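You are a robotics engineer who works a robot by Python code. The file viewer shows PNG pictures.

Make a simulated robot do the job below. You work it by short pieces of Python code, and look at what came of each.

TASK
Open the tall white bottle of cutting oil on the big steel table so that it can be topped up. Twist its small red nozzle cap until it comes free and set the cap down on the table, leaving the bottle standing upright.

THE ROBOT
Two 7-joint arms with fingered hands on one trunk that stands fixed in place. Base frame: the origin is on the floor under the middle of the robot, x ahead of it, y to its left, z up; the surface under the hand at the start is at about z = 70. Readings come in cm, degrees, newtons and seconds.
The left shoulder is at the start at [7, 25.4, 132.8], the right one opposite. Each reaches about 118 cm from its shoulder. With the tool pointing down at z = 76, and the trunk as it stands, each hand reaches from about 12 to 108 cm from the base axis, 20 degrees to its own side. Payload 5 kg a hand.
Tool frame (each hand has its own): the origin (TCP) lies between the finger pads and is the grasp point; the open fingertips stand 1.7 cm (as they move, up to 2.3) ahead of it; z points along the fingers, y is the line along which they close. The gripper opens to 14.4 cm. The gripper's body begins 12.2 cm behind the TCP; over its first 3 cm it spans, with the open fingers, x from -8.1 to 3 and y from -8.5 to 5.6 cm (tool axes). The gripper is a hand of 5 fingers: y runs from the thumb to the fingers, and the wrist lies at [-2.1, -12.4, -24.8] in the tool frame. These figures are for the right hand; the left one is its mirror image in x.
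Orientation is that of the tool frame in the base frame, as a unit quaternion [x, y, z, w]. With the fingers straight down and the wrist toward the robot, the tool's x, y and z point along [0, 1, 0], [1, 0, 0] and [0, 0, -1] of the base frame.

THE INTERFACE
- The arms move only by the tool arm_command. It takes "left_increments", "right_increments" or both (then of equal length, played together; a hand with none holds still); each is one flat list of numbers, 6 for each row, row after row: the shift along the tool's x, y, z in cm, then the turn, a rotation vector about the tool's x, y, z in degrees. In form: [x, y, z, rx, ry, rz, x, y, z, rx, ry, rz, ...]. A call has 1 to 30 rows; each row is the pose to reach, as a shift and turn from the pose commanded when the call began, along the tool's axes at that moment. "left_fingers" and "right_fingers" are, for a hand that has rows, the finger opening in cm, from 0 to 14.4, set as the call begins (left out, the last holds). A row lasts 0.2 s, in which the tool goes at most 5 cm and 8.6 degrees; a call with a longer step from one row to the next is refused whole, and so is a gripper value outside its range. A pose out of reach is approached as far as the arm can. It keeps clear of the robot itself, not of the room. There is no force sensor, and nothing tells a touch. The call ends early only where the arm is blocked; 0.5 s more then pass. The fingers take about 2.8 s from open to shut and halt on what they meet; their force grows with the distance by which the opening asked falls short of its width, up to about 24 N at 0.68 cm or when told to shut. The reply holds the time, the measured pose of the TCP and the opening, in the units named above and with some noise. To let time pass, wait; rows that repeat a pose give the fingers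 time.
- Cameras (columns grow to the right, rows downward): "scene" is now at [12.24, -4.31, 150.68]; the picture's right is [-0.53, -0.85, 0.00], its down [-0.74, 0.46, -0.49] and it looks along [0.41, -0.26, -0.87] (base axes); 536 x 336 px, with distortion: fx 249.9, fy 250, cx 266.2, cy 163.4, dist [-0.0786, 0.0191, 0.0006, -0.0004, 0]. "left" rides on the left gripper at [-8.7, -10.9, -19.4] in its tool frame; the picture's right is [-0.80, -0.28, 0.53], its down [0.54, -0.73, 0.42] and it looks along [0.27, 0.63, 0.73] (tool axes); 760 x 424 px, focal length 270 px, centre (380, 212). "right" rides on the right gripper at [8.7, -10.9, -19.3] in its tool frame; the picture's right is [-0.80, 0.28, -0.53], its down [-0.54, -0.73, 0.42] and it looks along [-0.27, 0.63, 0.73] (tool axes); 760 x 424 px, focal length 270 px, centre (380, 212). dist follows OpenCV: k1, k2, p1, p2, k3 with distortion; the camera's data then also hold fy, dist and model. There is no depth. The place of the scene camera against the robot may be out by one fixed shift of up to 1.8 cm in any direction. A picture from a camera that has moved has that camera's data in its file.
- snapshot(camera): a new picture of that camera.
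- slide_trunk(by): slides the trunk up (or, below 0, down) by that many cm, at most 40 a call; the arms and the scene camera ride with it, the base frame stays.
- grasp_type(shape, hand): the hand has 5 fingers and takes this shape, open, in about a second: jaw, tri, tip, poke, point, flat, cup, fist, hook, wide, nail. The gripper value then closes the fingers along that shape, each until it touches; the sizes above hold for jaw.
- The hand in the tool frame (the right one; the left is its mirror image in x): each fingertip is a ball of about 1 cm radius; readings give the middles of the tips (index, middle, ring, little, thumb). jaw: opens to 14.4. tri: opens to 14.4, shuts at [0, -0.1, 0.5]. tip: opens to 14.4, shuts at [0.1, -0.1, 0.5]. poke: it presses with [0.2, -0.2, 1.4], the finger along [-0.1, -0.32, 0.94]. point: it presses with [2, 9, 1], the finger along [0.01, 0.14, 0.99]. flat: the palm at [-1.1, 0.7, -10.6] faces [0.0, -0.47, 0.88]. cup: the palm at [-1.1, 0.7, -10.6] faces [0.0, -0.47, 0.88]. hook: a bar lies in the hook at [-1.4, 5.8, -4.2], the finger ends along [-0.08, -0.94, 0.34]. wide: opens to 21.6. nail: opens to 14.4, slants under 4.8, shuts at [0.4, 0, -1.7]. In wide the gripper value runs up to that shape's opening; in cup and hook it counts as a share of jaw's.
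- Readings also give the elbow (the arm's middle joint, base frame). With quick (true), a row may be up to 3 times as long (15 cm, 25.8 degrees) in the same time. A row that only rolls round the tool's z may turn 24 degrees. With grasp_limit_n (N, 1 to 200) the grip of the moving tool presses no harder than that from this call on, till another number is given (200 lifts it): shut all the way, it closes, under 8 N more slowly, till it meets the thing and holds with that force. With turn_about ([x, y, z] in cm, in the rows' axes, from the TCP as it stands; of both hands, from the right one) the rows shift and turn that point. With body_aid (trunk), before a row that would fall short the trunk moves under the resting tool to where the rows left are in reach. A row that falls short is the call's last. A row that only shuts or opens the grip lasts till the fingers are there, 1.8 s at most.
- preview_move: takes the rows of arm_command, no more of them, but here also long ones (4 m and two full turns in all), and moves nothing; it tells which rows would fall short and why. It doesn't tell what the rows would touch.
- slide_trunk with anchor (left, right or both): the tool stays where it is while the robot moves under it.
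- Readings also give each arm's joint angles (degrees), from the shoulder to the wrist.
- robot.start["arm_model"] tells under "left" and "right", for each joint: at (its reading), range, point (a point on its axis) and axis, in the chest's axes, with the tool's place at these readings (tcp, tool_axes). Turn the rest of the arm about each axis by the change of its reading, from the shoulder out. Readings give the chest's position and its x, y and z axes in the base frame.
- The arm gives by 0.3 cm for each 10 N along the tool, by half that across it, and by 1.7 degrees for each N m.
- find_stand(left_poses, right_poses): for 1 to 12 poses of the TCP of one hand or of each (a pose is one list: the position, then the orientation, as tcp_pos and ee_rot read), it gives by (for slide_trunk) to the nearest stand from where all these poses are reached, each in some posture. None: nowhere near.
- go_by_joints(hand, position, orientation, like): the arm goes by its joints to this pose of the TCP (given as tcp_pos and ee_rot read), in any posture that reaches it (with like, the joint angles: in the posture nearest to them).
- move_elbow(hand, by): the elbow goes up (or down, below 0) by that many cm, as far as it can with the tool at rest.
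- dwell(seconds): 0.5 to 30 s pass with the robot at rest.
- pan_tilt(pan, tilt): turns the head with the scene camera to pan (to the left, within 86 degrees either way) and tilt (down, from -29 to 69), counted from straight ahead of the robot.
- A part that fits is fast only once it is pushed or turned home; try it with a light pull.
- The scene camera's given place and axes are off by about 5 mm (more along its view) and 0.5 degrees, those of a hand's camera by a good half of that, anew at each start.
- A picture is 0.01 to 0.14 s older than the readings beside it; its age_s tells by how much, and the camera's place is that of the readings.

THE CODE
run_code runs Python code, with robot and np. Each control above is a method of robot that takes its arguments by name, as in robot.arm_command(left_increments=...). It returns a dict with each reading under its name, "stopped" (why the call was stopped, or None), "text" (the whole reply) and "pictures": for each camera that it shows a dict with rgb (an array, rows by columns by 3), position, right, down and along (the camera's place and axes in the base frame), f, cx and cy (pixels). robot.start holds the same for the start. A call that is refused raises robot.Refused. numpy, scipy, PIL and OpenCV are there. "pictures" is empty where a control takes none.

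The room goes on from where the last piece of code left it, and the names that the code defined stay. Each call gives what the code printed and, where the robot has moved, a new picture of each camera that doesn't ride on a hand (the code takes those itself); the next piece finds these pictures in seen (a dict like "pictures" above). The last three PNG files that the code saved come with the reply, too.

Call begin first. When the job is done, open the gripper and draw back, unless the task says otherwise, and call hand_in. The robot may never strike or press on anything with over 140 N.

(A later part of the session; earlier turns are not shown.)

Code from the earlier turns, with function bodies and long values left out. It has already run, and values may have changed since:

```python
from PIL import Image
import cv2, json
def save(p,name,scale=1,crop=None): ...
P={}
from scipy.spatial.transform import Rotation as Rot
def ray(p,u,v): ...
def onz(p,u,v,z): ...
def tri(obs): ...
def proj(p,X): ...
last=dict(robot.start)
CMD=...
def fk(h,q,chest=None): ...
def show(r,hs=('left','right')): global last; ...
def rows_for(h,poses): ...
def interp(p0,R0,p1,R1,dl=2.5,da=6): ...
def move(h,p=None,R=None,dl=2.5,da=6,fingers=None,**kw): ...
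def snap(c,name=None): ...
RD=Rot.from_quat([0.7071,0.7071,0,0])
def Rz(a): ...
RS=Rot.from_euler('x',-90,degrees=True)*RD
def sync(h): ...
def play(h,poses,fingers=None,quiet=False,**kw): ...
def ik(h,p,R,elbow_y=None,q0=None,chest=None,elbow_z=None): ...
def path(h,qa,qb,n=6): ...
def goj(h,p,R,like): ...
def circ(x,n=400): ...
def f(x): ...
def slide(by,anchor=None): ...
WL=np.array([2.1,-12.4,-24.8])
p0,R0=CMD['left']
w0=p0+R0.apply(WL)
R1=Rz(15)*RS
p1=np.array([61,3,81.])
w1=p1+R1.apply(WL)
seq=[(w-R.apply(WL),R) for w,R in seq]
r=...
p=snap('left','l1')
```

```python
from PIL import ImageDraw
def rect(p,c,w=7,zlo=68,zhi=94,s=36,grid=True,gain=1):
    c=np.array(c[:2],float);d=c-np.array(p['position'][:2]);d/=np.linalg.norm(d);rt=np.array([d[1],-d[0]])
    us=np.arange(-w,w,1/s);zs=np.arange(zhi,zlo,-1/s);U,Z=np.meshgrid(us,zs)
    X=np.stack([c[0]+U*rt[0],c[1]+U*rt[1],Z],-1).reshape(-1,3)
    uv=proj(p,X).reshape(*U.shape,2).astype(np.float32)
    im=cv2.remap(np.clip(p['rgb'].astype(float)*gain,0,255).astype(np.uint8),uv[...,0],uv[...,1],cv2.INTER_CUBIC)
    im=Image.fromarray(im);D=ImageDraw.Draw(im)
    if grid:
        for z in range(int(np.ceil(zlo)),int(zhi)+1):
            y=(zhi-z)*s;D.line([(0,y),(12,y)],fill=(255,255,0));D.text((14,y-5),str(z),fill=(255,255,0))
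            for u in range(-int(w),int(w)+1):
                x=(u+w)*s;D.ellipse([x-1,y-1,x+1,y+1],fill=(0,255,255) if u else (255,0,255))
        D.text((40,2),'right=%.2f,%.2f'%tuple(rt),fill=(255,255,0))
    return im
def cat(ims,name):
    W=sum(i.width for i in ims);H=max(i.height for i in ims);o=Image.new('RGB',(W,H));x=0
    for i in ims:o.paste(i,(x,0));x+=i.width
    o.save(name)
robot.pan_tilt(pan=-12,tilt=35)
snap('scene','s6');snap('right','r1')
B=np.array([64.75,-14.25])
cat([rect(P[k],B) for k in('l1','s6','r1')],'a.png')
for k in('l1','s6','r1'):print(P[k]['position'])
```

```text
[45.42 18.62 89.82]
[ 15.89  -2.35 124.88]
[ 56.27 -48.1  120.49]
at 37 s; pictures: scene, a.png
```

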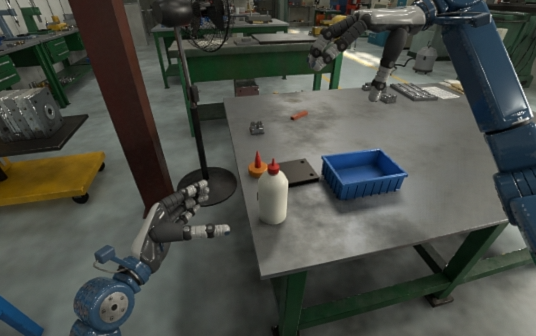

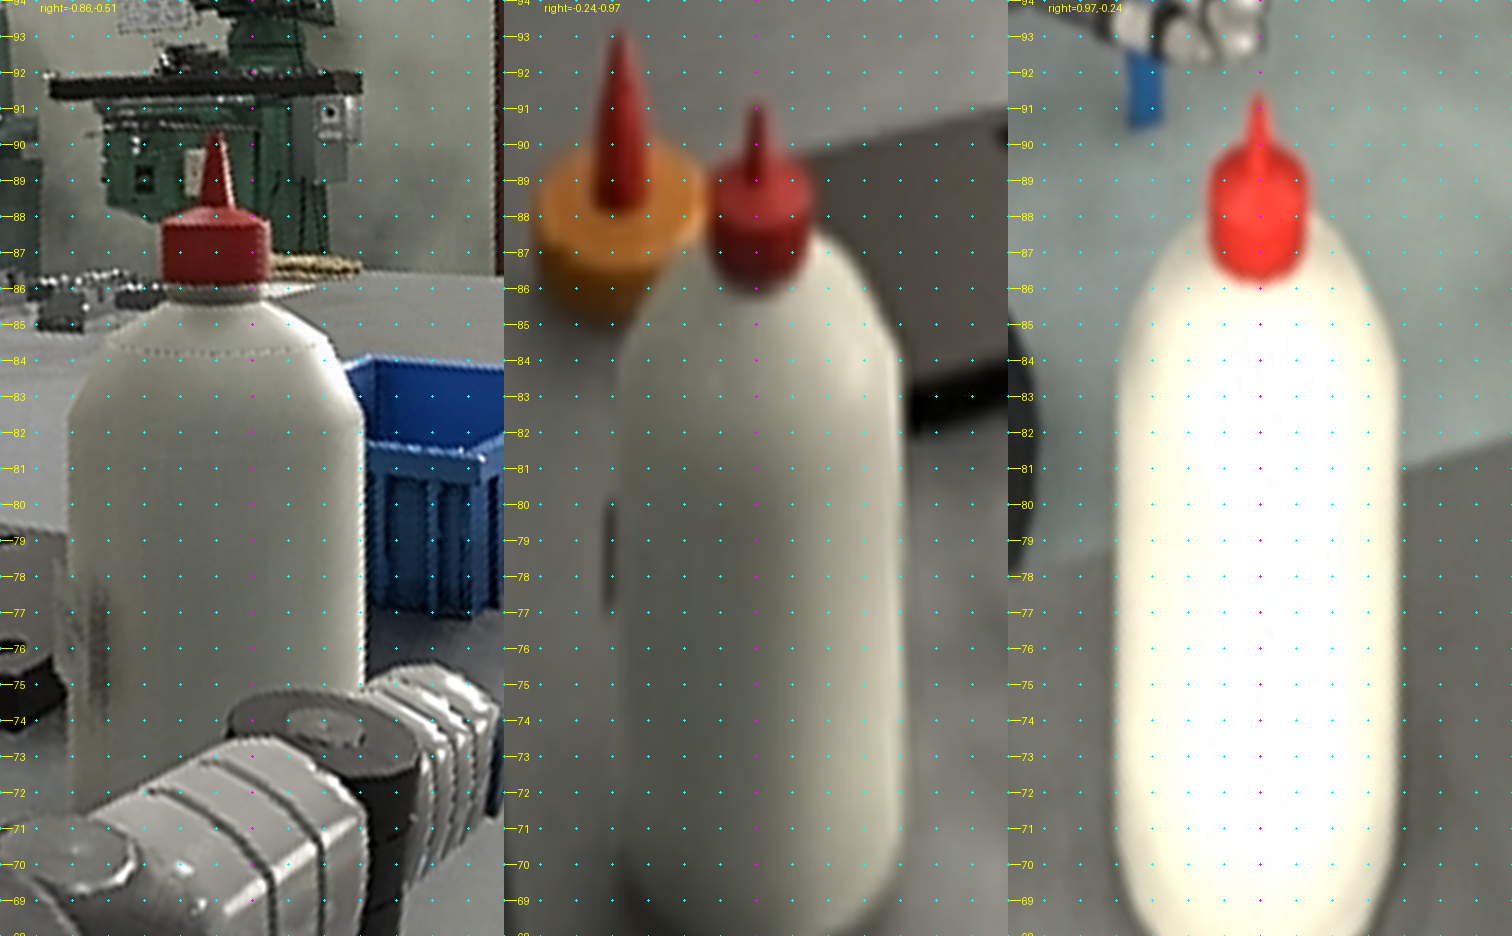

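```python
def fing(h,v,n=1,**kw):
    r=play(h,[tuple(CMD[h])]*n,fingers=v,quiet=True,**kw)
    print(h,v,'open',r[h+'_opening'],r[h+'_fingertips'],'tcp err',np.array(r[h+'_tcp_pos'])-CMD[h][0],'elbow',r[h+'_elbow'],r['stopped'])
    return r
for v in (10,8,7): fing('left',v)
p=snap('left','l2');save(p,'a.png',2)
fing('left',14.4)
r=robot.grasp_type(shape='tri',hand='right');print(r['right_fingertips'])
for v in (7,5,2.9,2): fing('right',v)
fing('right',2.9)
p=snap('right','r2');save(p,'b.png',2)
p=snap('left','l3');save(p,'c.png',4,(560,120,760,380))
```

```text
left 10 open 9.97 [[-0.81, 6.04, 0.51], [1.49, 5.96, 0.45], [3.88, 6.02, 0.02], [6.02, 6.06, -1.71], [0.08, -6.11, 0.44]] tcp err [0.1  0.01 0.14] elbow [6.76, 35.07, 56.66] None
left 8 open 8.11 [[-0.88, 5.02, 0.6], [1.59, 5.03, 0.64], [3.92, 5.18, -0.08], [6.07, 5.33, -1.68], [0.0, -5.2, 0.41]] tcp err [0.1  0.01 0.13] elbow [6.75, 34.81, 57.15] None
left 7 open 7.04 [[-0.87, 4.54, 0.57], [1.57, 4.64, 0.45], [3.93, 4.62, -0.01], [6.0, 4.88, -1.75], [-0.01, -4.65, 0.44]] tcp err [0.1  0.01 0.14] elbow [6.69, 34.83, 56.94] None
left 14.4 open 14.41 [[-0.87, 8.3, 0.6], [1.54, 8.22, 0.63], [3.9, 8.18, 0.08], [6.21, 7.75, -2.66], [0.05, -8.25, 0.29]] tcp err [0.1  0.01 0.13] elbow [6.63, 35.13, 56.75] None
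[[1.22, 8.14, 0.5], [-1.31, 8.22, 0.63], [-3.53, -1.02, -7.49], [-5.12, -1.33, -8.1], [0.02, -8.29, 0.36]]
right 7 open 6.98 [[1.22, 4.43, 0.65], [-1.22, 4.5, 0.5], [-3.49, -1.0, -7.89], [-5.22, -1.1, -8.74], [-0.1, -4.62, 0.46]] tcp err [-0.3  0.  -0.1] elbow [37.68, -59.66, 93.13] None
right 5 open 4.67 [[1.24, 3.47, 0.57], [-1.29, 3.34, 0.59], [-3.49, -1.0, -7.89], [-5.24, -1.21, -8.75], [0.06, -3.42, 0.44]] tcp err [-0.3  0.  -0.1] elbow [37.68, -59.66, 93.13] None
right 2.9 open 2.92 [[1.21, 2.0, 0.51], [-1.23, 2.11, 0.38], [-3.48, -0.89, -8.01], [-5.12, -1.13, -8.97], [0.07, -1.84, 0.24]] tcp err [-0.29  0.   -0.1 ] elbow [37.68, -59.66, 93.13] None
right 2 open 2.16 [[1.18, 1.83, 0.51], [-1.11, 1.72, 0.38], [-3.53, -1.0, -8.06], [-5.06, -1.24, -9.02], [0.05, -1.57, 0.26]] tcp err [-0.3  0.  -0.1] elbow [37.68, -59.66, 93.13] None
right 2.9 open 2.82 [[1.23, 2.54, 0.62], [-1.23, 2.35, 0.55], [-3.49, -0.99, -7.79], [-5.26, -1.19, -8.77], [0.07, -2.47, 0.38]] tcp err [-0.3  0.  -0.1] elbow [37.68, -59.66, 93.13] None
at 51 s; pictures: scene, a.png, b.png, c.png
```

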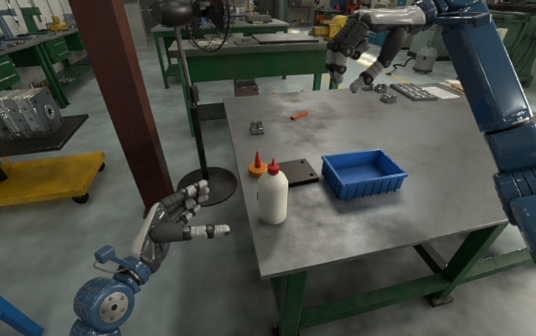

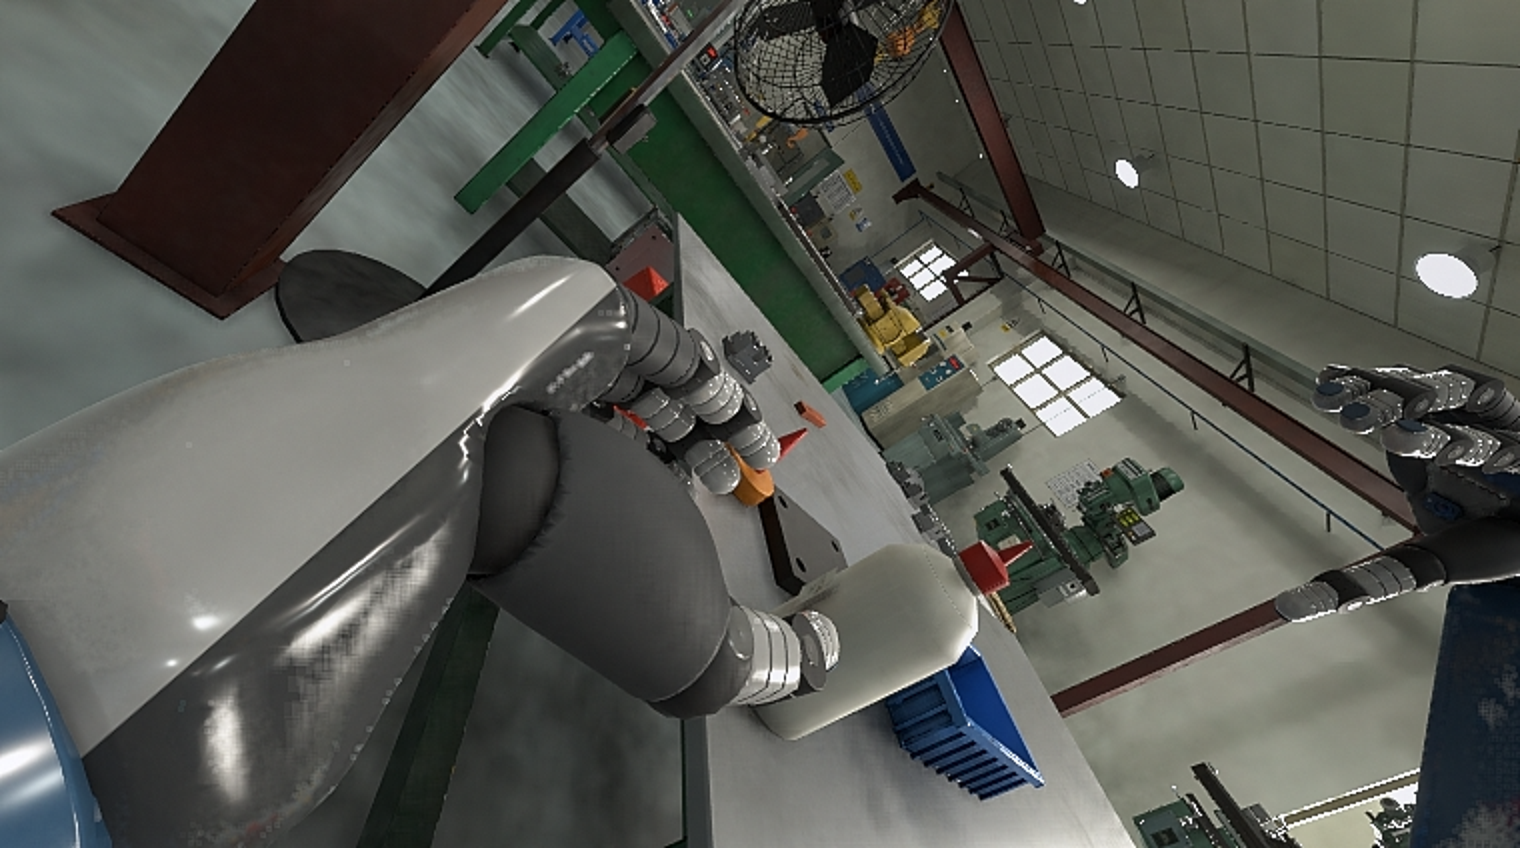

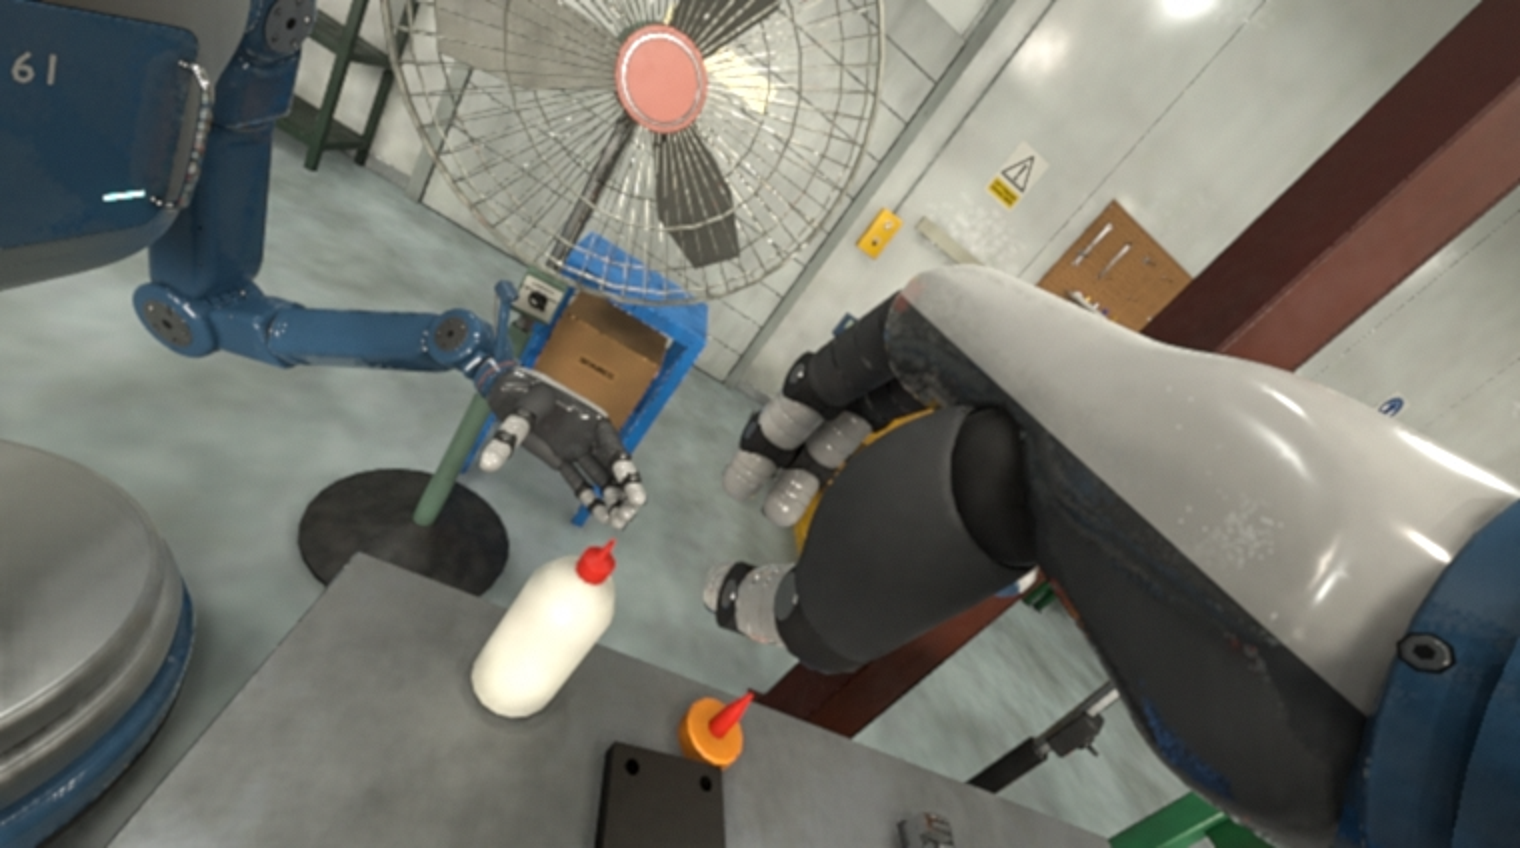

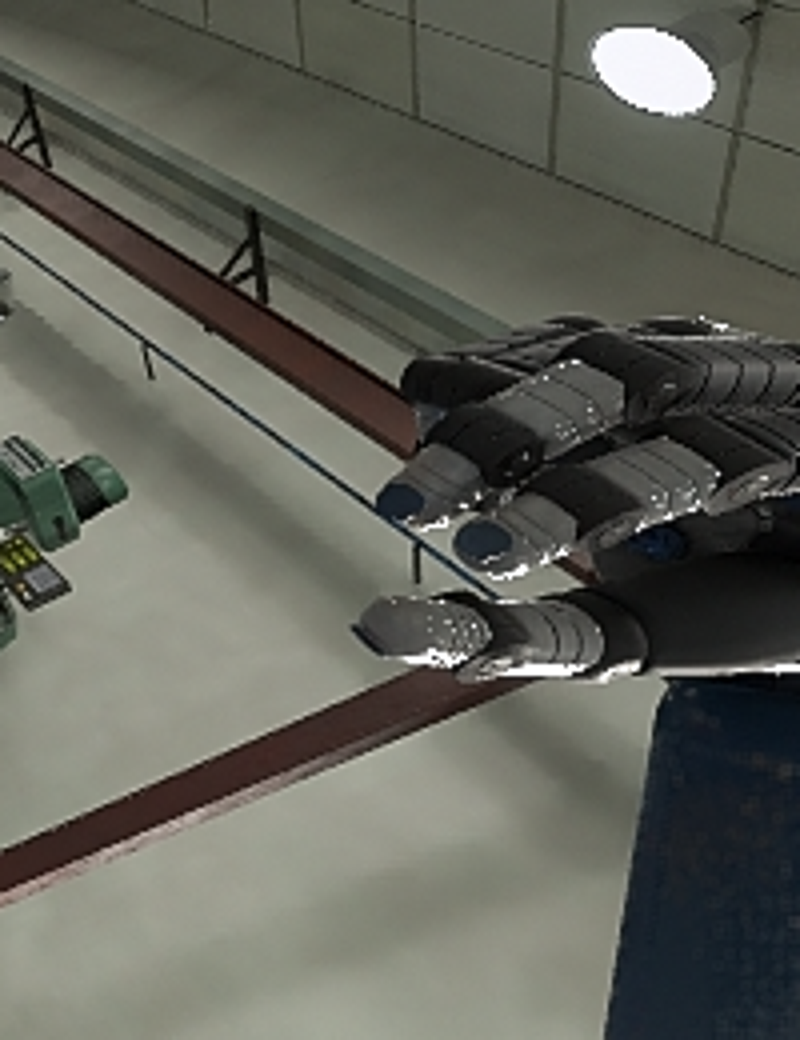

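```python
B=np.array([65.06,-13.05])
RL=Rz(15)*RS;zl=RL.apply([0,0,1])
GL=np.array([*B,79.6])
r=move('left',GL-13*zl+[0,0,0.6],RL,dl=1.5)
snap('left','l4')
r=move('left',GL-8*zl,RL,dl=1.5)
snap('left','l5');snap('right','r3')
cat([rect(P[k],B,w=5,zlo=80,zhi=93,s=38) for k in('l3','l4','l5','r3')],'a.png')
save(P['l5'],'b.png',2)
```

```text
t 52.2 stopped None chest [0.46, -0.15, 102.7]
  left [61.73 -0.39 80.25] err [0.03 0.1  0.05] rot err [-0.15 -0.19  0.34] open 14.41 elbow [8.09, 33.98, 56.57] q [-3.3, 11.8, -14.2, 131.3, 38.8, -36.8, 68.8]
t 53.4 stopped None chest [0.48, -0.16, 102.72]
  left [63.02 -4.88 79.74] err [0.03 0.44 0.14] rot err [-0.15 -0.19  0.34] open 14.41 elbow [10.46, 33.96, 56.92] q [0.5, 12.0, -21.7, 128.2, 28.3, -33.8, 77.8]
at 53 s; pictures: scene, a.png, b.png
```

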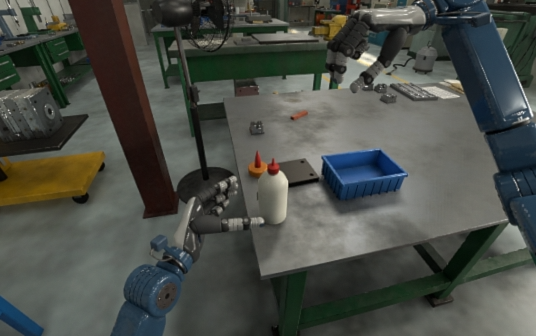

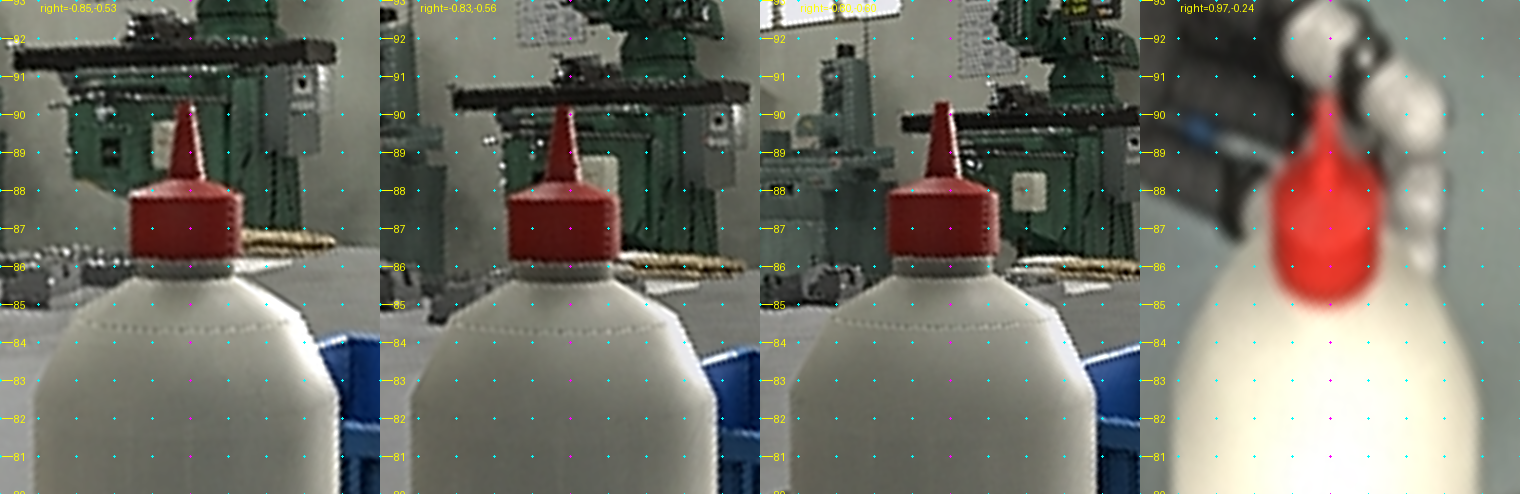

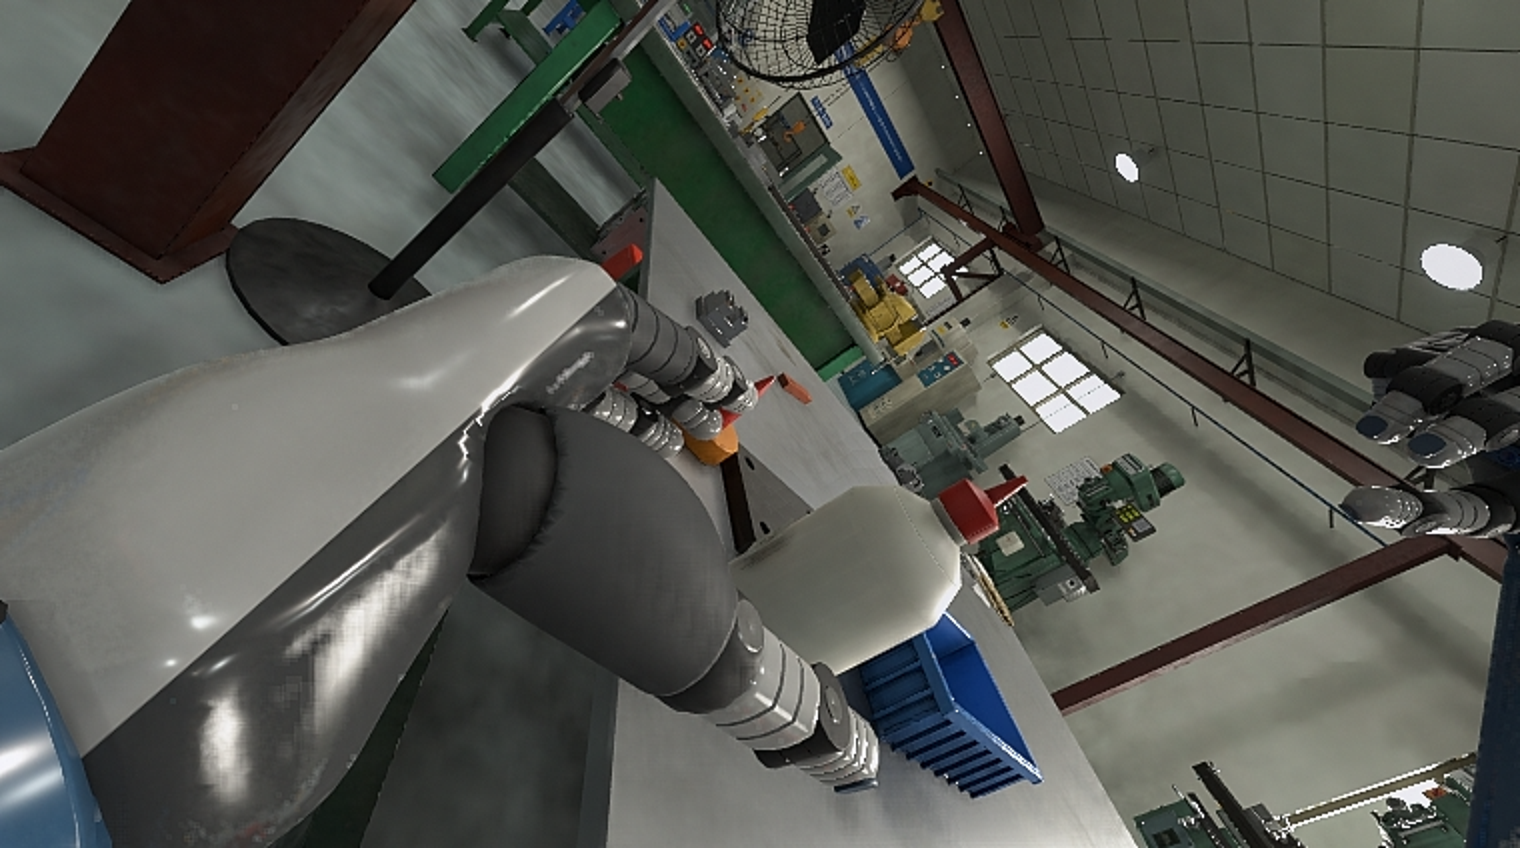

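```python
B=np.array([65.05,-12.75])
GL=np.array([*B,79.6])
r=move('left',GL,RL,dl=1.0)
r=fing('left',10.5,2)
show(r,('left',))
snap('left','l6');snap('right','r4');snap('scene','s7')
cat([rect(P[k],B,w=8,zlo=72,zhi=93,s=30) for k in('l6','s7','r4')],'a.png')
save(P['l6'],'b.png',2)
```

```text
t 55.3 stopped None chest [0.54, -0.2, 102.64]
  left [ 65.12 -12.7   79.63] err [0.07 0.05 0.03] rot err [ 0.03 -0.23  0.29] open 14.41 elbow [14.58, 29.23, 56.62] q [5.7, 6.5, -29.0, 122.4, 16.6, -33.5, 84.6]
left 10.5 open 10.67 [[-0.81, 6.31, 0.52], [1.62, 6.18, 0.61], [3.91, 6.39, 0.16], [6.04, 6.62, -1.96], [0.04, -6.34, 0.47]] tcp err [0.05 0.09 0.01] elbow [14.48, 29.12, 56.71] None
t 57.1 stopped None chest [0.54, -0.18, 102.64]
  left [ 65.1  -12.66  79.61] err [0.05 0.09 0.01] rot err [-0.1  -0.13  0.29] open 10.67 elbow [14.48, 29.12, 56.71] q [5.6, 6.5, -28.9, 122.4, 16.5, -33.6, 84.6]
at 57 s; pictures: scene, a.png, b.png
```

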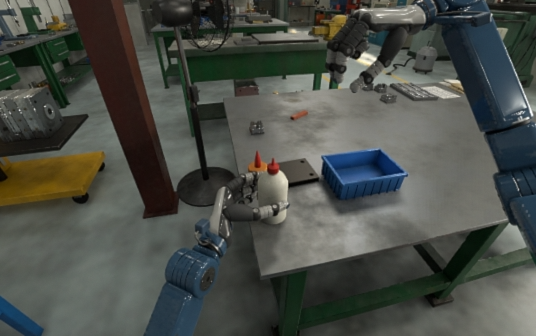

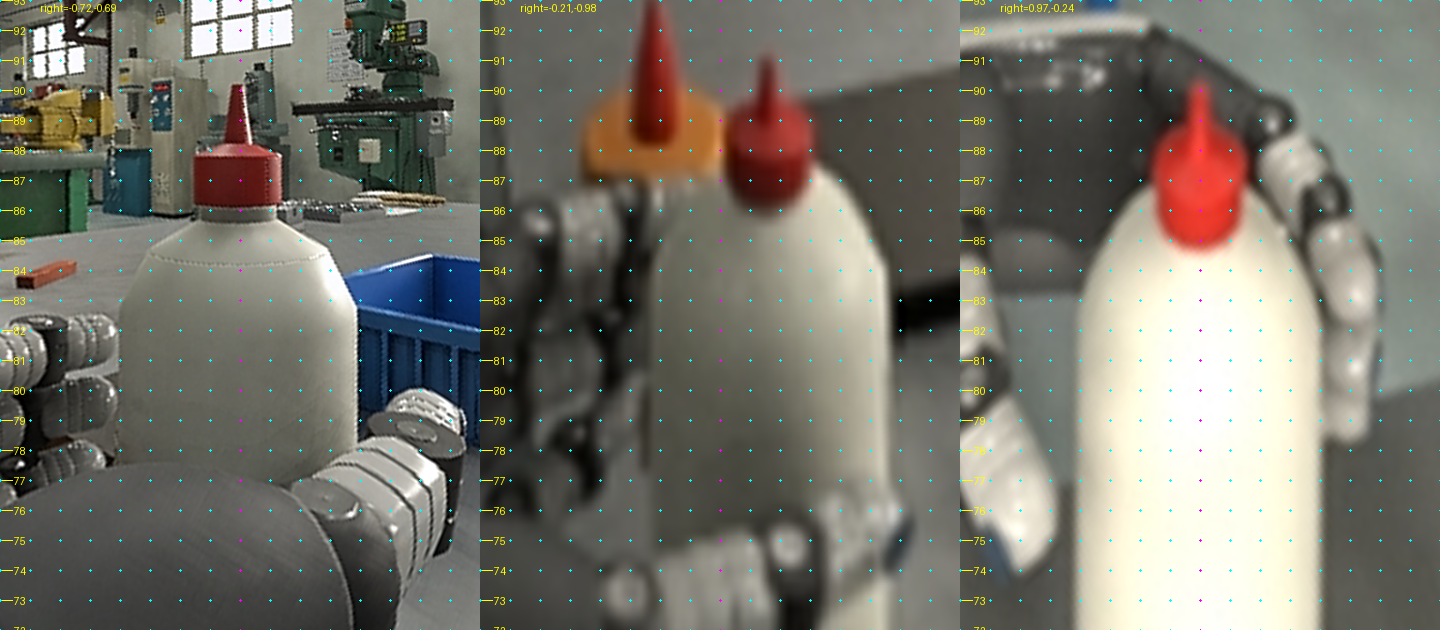

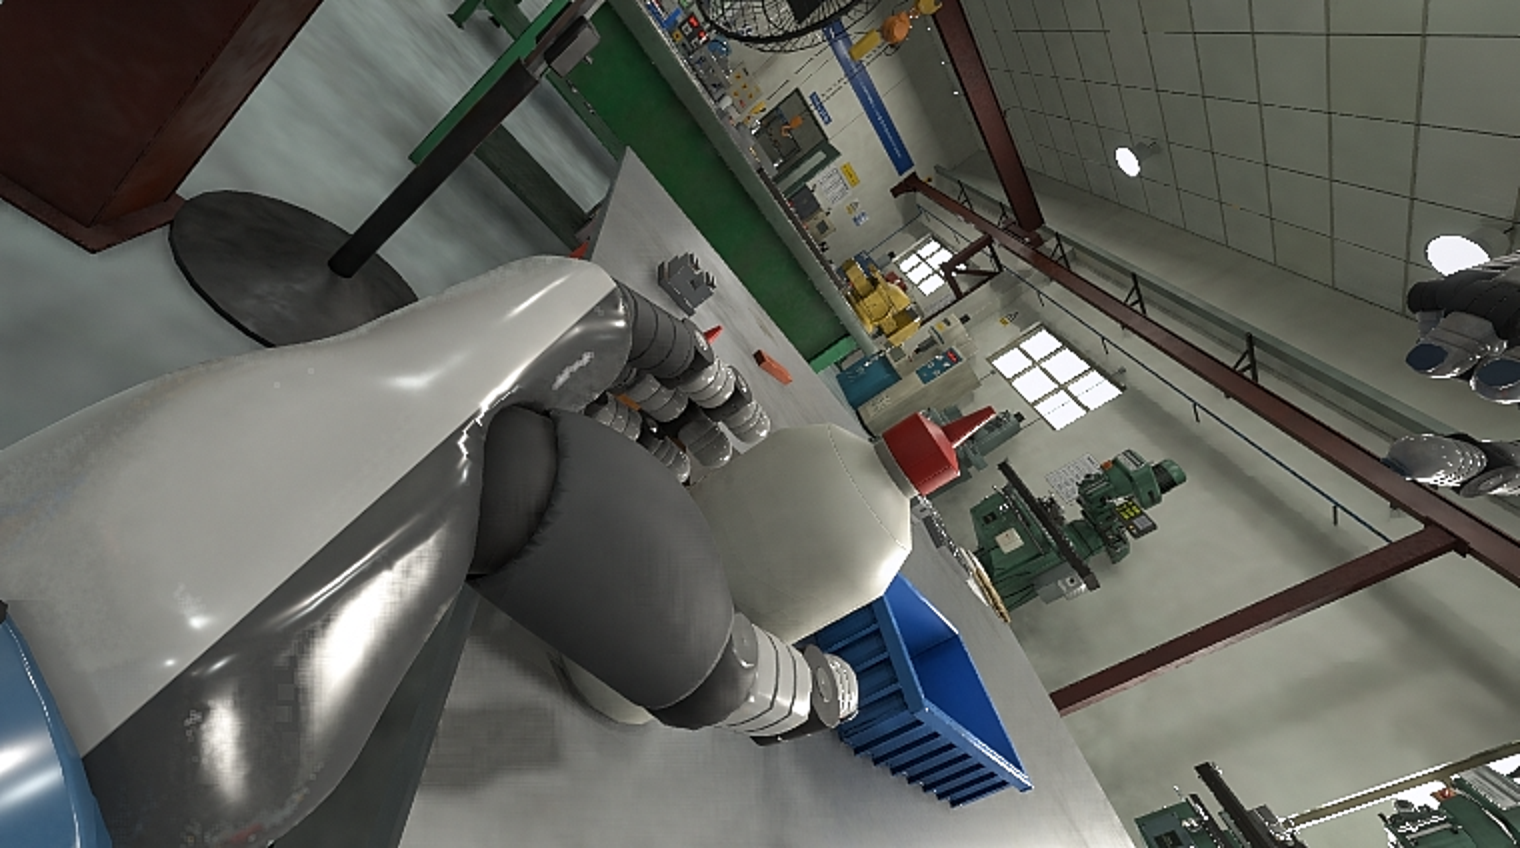

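```python
r=fing('left',8.8,1)
r=fing('left',0,4,grasp_limit_n=4)
snap('left','l7')
r=fing('left',0,4,grasp_limit_n=20)
show(r,('left',))
snap('left','l8');snap('right','r5')
cat([rect(P[k],B,w=7,zlo=72,zhi=93,s=34) for k in('l7','l8','r5')],'a.png')
```

```text
left 8.8 open 8.96 [[-0.7, 5.42, 0.62], [1.67, 5.34, 0.55], [3.85, 5.47, 0.12], [5.9, 5.09, -1.54], [-0.04, -5.55, 0.5]] tcp err [0.05 0.09 0.01] elbow [14.48, 29.12, 56.71] None
left 0 open 7.41 [[-0.79, 4.62, 0.6], [1.6, 4.64, 0.55], [3.93, 4.73, 0.09], [5.88, 5.44, -1.62], [-0.04, -4.98, 0.4]] tcp err [0.06 0.08 0.01] elbow [14.81, 28.97, 56.33] None
left 0 open 7.08 [[-0.88, 4.52, 0.61], [1.66, 4.56, 0.63], [3.91, 4.69, 0.01], [6.07, 5.93, -1.67], [0.03, -4.89, 0.44]] tcp err [0.05 0.06 0.  ] elbow [14.62, 28.96, 56.6] None
t 61.3 stopped None chest [0.54, -0.19, 102.64]
  left [ 65.1  -12.69  79.6 ] err [0.05 0.06 0.  ] rot err [ 0.03 -0.23  0.29] open 7.08 elbow [14.62, 28.96, 56.6] q [5.7, 6.6, -29.0, 122.4, 16.6, -33.4, 84.6]
at 61 s; pictures: scene, a.png
```

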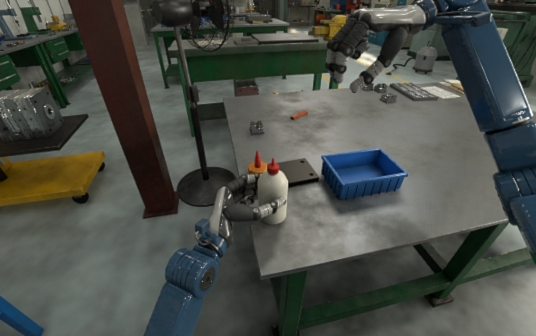

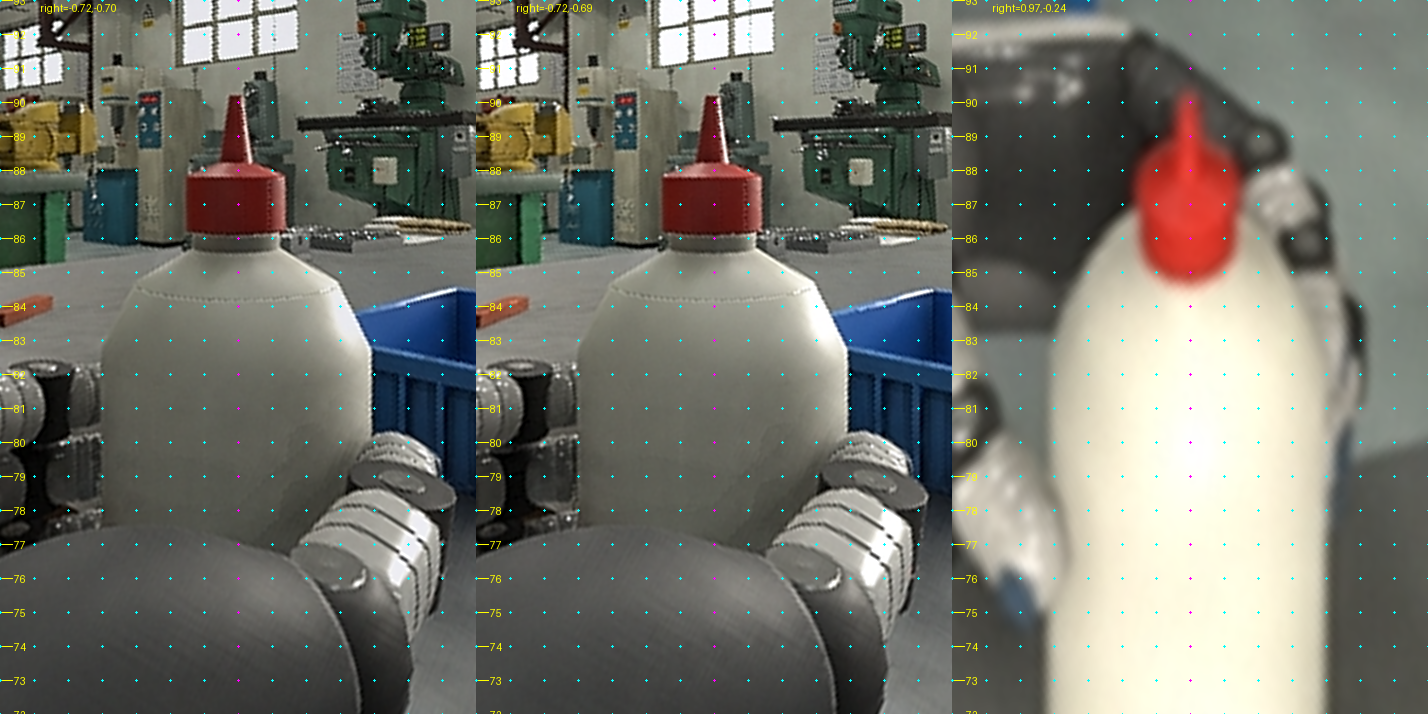

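```python
C=np.array([65.05,-12.75,87.5])
for ez in (85,100):
    q=[50,50,-20,100,60,-80,30]
    for yaw in (-60,-30,0,30,60,90,120,150):
        q,e=ik('right',C,Rz(yaw)*RD,q0=q,elbow_z=ez);print(ez,yaw,q.round(0),round(e,2),fk('right',q)[2][3])
ps=interp(*CMD['right'],C+[0,0,10],Rz(0)*RD,5,8)
print(robot.preview_move(right_increments=rows_for('right',ps))['text'])
```

```text
85 -60 [ 106.   30.  -97.  113.   80. -114.  137.] 0.46 [ 47.56 -45.69 114.27]
85 -30 [  89.   37.  -76.  122.   60. -114.  104.] 0.39 [ 46.47 -50.56 102.94]
85 0 [  63.   33.  -45.  125.   46. -114.   61.] 0.04 [ 44.22 -48.86  86.68]
85 30 [  59.   37.  -37.  122.   60. -100.   31.] 0.0 [ 41.59 -51.52  85.  ]
85 60 [ 58.  37. -35. 115.  77. -93.   0.] 0.0 [ 41.2  -52.02  85.  ]
85 90 [  60.   33.  -34.  104.   92. -100.  -29.] 0.0 [ 43.38 -48.97  85.  ]
85 120 [  63.   26.  -34.   93.  100. -114.  -54.] 0.01 [ 46.49 -43.87  85.63]
85 150 [  78.   30.  -59.   85.  117. -114.  -83.] 0.19 [ 48.58 -45.76  95.77]
100 -60 [ 107.   30.  -97.  113.   80. -114.  138.] 0.23 [ 47.56 -45.48 114.63]
100 -30 [  90.   36.  -77.  121.   61. -114.  104.] 0.08 [ 46.56 -50.39 103.61]
100 0 [ 84.  44. -69. 125.  59. -98.  73.] 0.0 [ 42.92 -55.29 100.  ]
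100 30 [ 83.  50. -68. 122.  71. -78.  41.] 0.0 [ 39.32 -59.15 100.  ]
100 60 [ 83.  51. -68. 115.  91. -69.   3.] 0.0 [ 38.63 -59.8  100.  ]
100 90 [ 83.  47. -69. 104. 110. -76. -34.] 0.0 [ 41.   -57.46 100.  ]
100 120 [ 84.  40. -70.  93. 120. -91. -63.] 0.0 [ 44.8  -52.88 100.  ]
100 150 [  85.   32.  -70.   85.  123. -109.  -86.] 0.0 [ 48.29 -47.29 100.  ]
every row is in reach
right fingertips at the last pose, as now bent (base frame): [[67.4, -11.5, 96.8], [67.3, -13.9, 96.9], [63.9, -16.3, 105.2], [63.7, -18.0, 106.2], [62.4, -12.7, 97.0]]
at 61 s; pictures: scene
```

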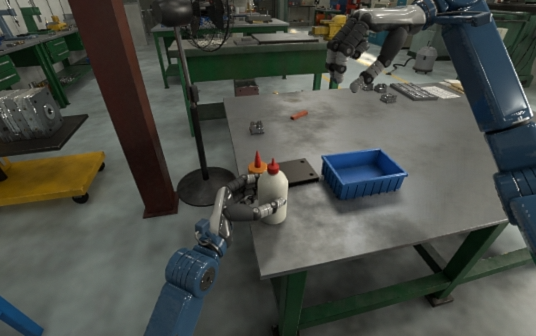

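```python
r=move('right',C+[0,0,11],Rz(70)*RD,dl=2,da=5,fingers=6)
dz=104-r['right_elbow'][2]
if dz>1:
    r=robot.move_elbow(hand='right',by=float(dz));show(r)
snap('right','r6')
r=move('right',C+[0,0,7],Rz(10)*RD,dl=1,da=6)
snap('right','r7');snap('left','l9')
cat([rect(P[k],B,w=6,zlo=82,zhi=100,s=40) for k in('l9','r6','r7')],'a.png')
save(P['r7'],'b.png',2)
```

```text
t 63.8 stopped None chest [0.52, -0.12, 102.61]
  right [ 64.69 -12.77  98.43] err [-0.36 -0.02 -0.07] rot err [ 0.15  0.21 -0.04] open 5.82 elbow [44.07, -53.04, 95.91] q [75.7, 39.4, -42.2, 107.8, 93.8, -93.0, -4.8]
t 65.1 stopped None chest [0.52, -0.13, 102.66]
  left [ 65.11 -12.67  79.61] err [0.06 0.08 0.01] rot err [ 0.03 -0.23  0.29] open 7.06 elbow [14.78, 29.13, 56.53] q [5.7, 6.6, -29.1, 122.4, 16.2, -33.5, 84.9]
  right [ 64.72 -12.75  98.46] err [-0.33  0.   -0.04] rot err [0.06 0.34 0.08] open 5.82 elbow [41.0, -57.52, 103.79] q [89.3, 47.1, -61.9, 107.7, 103.1, -79.7, -6.9]
t 67.9 stopped None chest [0.4, -0.13, 102.61]
  right [ 64.76 -12.64  94.36] err [-0.29  0.11 -0.14] rot err [ 0.18 -0.15 -0.02] open 5.82 elbow [41.43, -56.78, 107.13] q [95.2, 46.5, -72.3, 123.3, 70.6, -90.6, 64.4]
at 68 s; pictures: scene, a.png, b.png
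```

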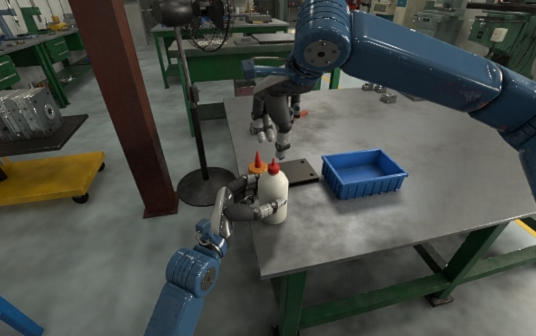

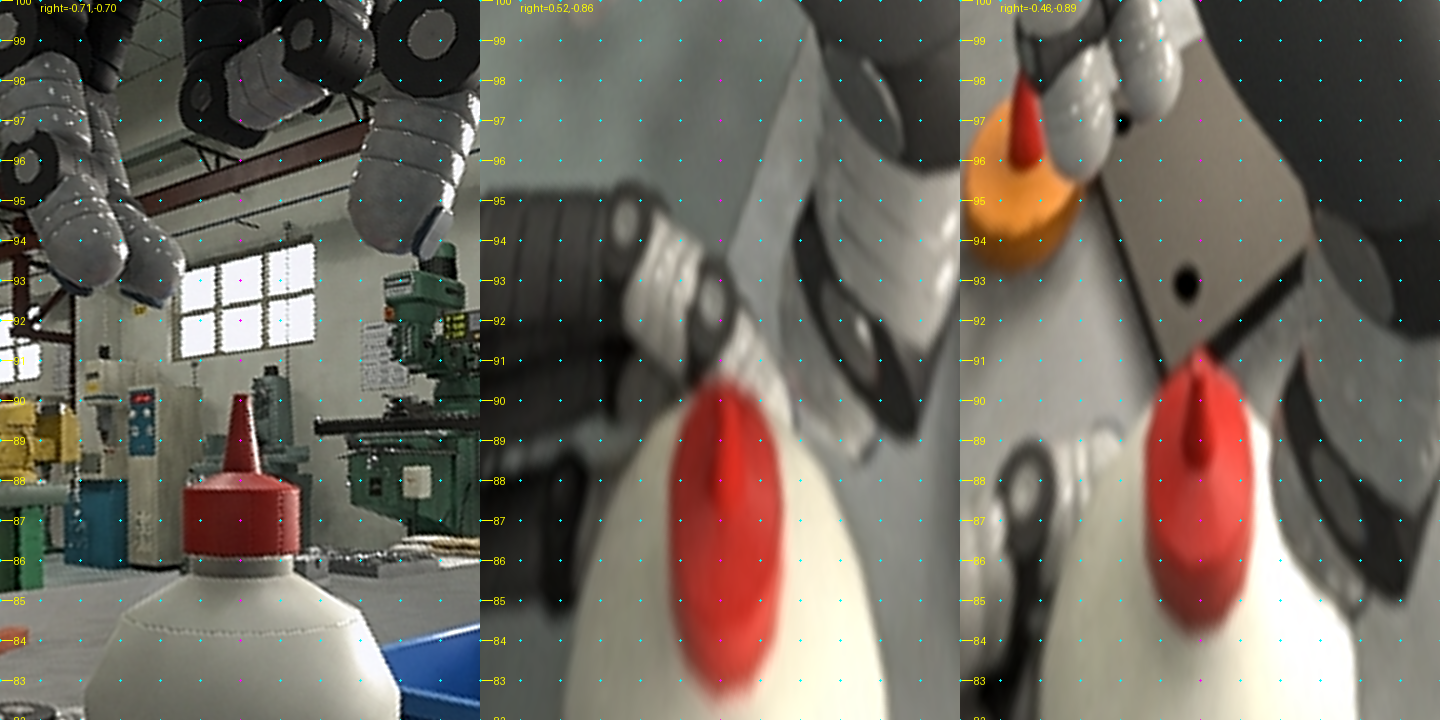

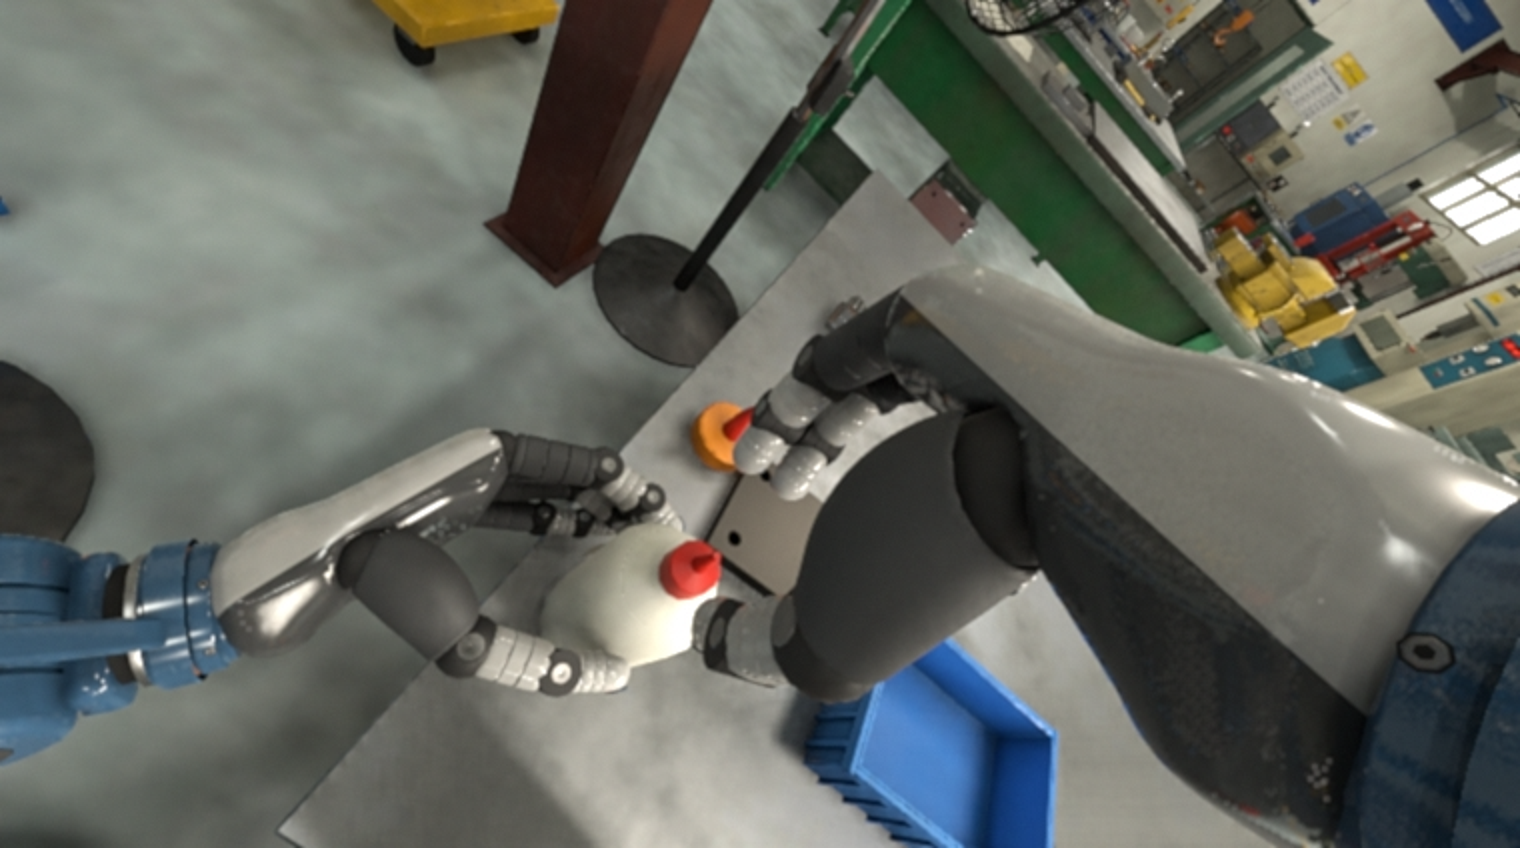

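```python
def tips(h):
    return np.array(last[h+'_tcp_pos'])+Rot.from_quat(last[h+'_ee_rot']).apply(np.array(last[h+'_fingertips']))
def capview(name=None,zlo=83,zhi=93,w=5,s=48,mark=False,c=None):
    p=snap('left',name);c=C if c is None else c
    im=rect(p,c,w=w,zlo=zlo,zhi=zhi,s=s,gain=1.3)
    if mark:
        D=ImageDraw.Draw(im);o=np.array(p['position']);d=c[:2]-o[:2];L=np.linalg.norm(d);d/=L;rt=np.array([d[1],-d[0]])
        for t in tips('right')[[0,1,4]]:
            k=L/((t-o)[:2]@d);X=o+(t-o)*k;x=((X[:2]-c[:2])@rt+w)*s;y=(zhi-X[2])*s;rr=k*s
            D.ellipse([x-rr,y-rr,x+rr,y+rr],outline=(0,255,0))
    return im
CMD['right'][0]=np.array(last['right_tcp_pos'])
C=np.array([65.15,-12.85,87.5])
def cp(yaw,dz=0):
    R=Rz(yaw)*RD
    return C+[0,0,dz]-R.apply([0,0.1,0]),R
r=move('right',*cp(10,3),dl=1)
a=capview(mark=True)
r=move('right',*cp(10,0.1),dl=0.6)
r=fing('right',4.2,2);show(r,('right',))
b=capview(mark=True)
snap('right','r8')
cat([a,b,Image.fromarray(P['r8']['rgb']).crop((320,210,440,330)).resize((480,480),Image.BICUBIC)],'a.png')
```

```text
t 69.1 stopped None chest [0.42, -0.14, 102.65]
  right [ 65.18 -12.85  90.62] err [0.13 0.02 0.12] rot err [ 0.16  0.01 -0.02] open 5.82 elbow [40.99, -57.42, 105.44] q [92.5, 47.3, -74.7, 124.5, 67.0, -88.0, 65.3]
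t 70.4 stopped None chest [0.41, -0.14, 102.65]
  right [ 65.14 -12.91  87.63] err [ 0.09 -0.04  0.03] rot err [ 0.16  0.01 -0.02] open 5.82 elbow [40.54, -57.85, 103.62] q [90.0, 47.9, -75.8, 125.7, 64.0, -86.7, 66.1]
right 4.2 open 4.16 [[1.19, 3.02, 0.5], [-1.1, 3.11, 0.65], [-3.57, -1.03, -7.93], [-5.26, -1.19, -8.77], [0.0, -3.15, 0.38]] tcp err [ 0.09 -0.03  0.07] elbow [40.54, -57.85, 103.62] None
t 71.6 stopped None chest [0.4, -0.13, 102.65]
  right [ 65.14 -12.9   87.67] err [ 0.09 -0.03  0.07] rot err [ 0.18 -0.15 -0.02] open 4.16 elbow [40.54, -57.85, 103.62] q [90.0, 47.9, -75.8, 125.7, 64.0, -86.7, 66.1]
at 72 s; pictures: scene, a.png
```

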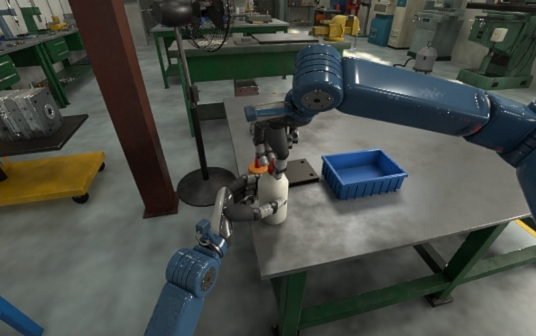

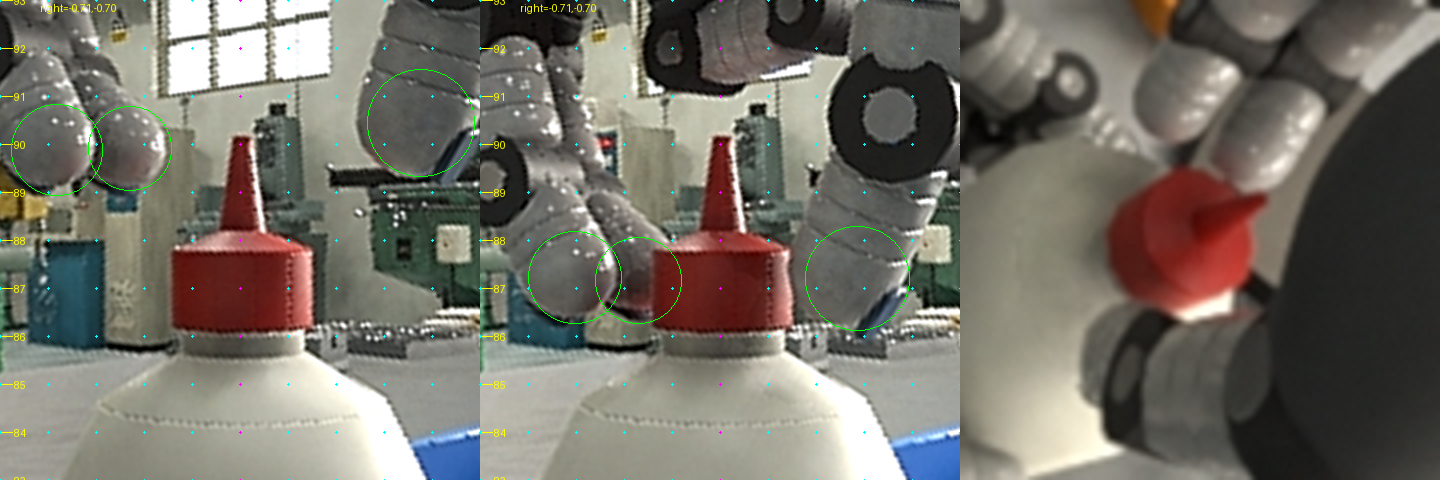

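```python
r=move('right',*cp(10,-0.15),dl=0.6,quiet=True)
r=fing('right',0,3,grasp_limit_n=6)
r=fing('right',0,3,grasp_limit_n=200)
a=capview('c0');snap('right','r9')
def twist(y0,y1,z0,z1,step=6):
    n=int(np.ceil(abs(y1-y0)/step))
    r=play('right',[cp(y0+(y1-y0)*k/n,z0+(z1-z0)*k/n) for k in range(1,n+1)],quiet=True)
    show(r);print('  tips',r['right_fingertips'][0],r['right_fingertips'][1],r['right_fingertips'][4])
    return r
r=twist(10,50,-0.15,-0.12,4)
b=capview('c1');snap('right','r10')
cat([a,b,Image.fromarray(P['r10']['rgb']).crop((320,210,440,330)).resize((480,480),Image.BICUBIC)],'a.png')
cat([rect(P[k],B,w=7,zlo=72,zhi=93,s=40,grid=False,gain=1.3) for k in('c0','c1')],'b.png')
```

```text
right 0 open 2.38 [[1.22, 1.83, 0.48], [-1.16, 2.16, 0.49], [-3.52, -1.0, -7.93], [-5.2, -1.18, -8.87], [0.02, -2.39, 0.35]] tcp err [-0.    0.03  0.04] elbow [40.95, -57.81, 103.41] None
right 0 open 2.09 [[1.24, 1.62, 0.58], [-1.19, 2.04, 0.5], [-3.49, -0.8, -9.16], [-5.19, -0.81, -9.9], [0.03, -2.27, 0.44]] tcp err [-0.01  0.03  0.02] elbow [40.95, -57.81, 103.41] None
t 77.5 stopped None chest [0.41, -0.11, 102.3]
  left [ 65.29 -12.61  79.77] err [0.24 0.14 0.17] rot err [ 0.13 -0.1   1.33] open 7.08 elbow [14.56, 28.24, 56.34] q [5.3, 5.6, -28.8, 122.7, 14.7, -34.2, 85.2]
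  right [ 65.25 -12.87  87.43] err [0.16 0.06 0.05] rot err [ 0.    0.   -0.75] open 1.78 elbow [38.11, -60.48, 101.89] q [87.1, 52.6, -72.9, 118.4, 84.5, -68.4, 17.7]
  tips [1.32, 1.56, 0.54] [-1.43, 1.86, 0.54] [0.79, -1.9, 0.38]
at 78 s; pictures: scene, a.png, b.png
```

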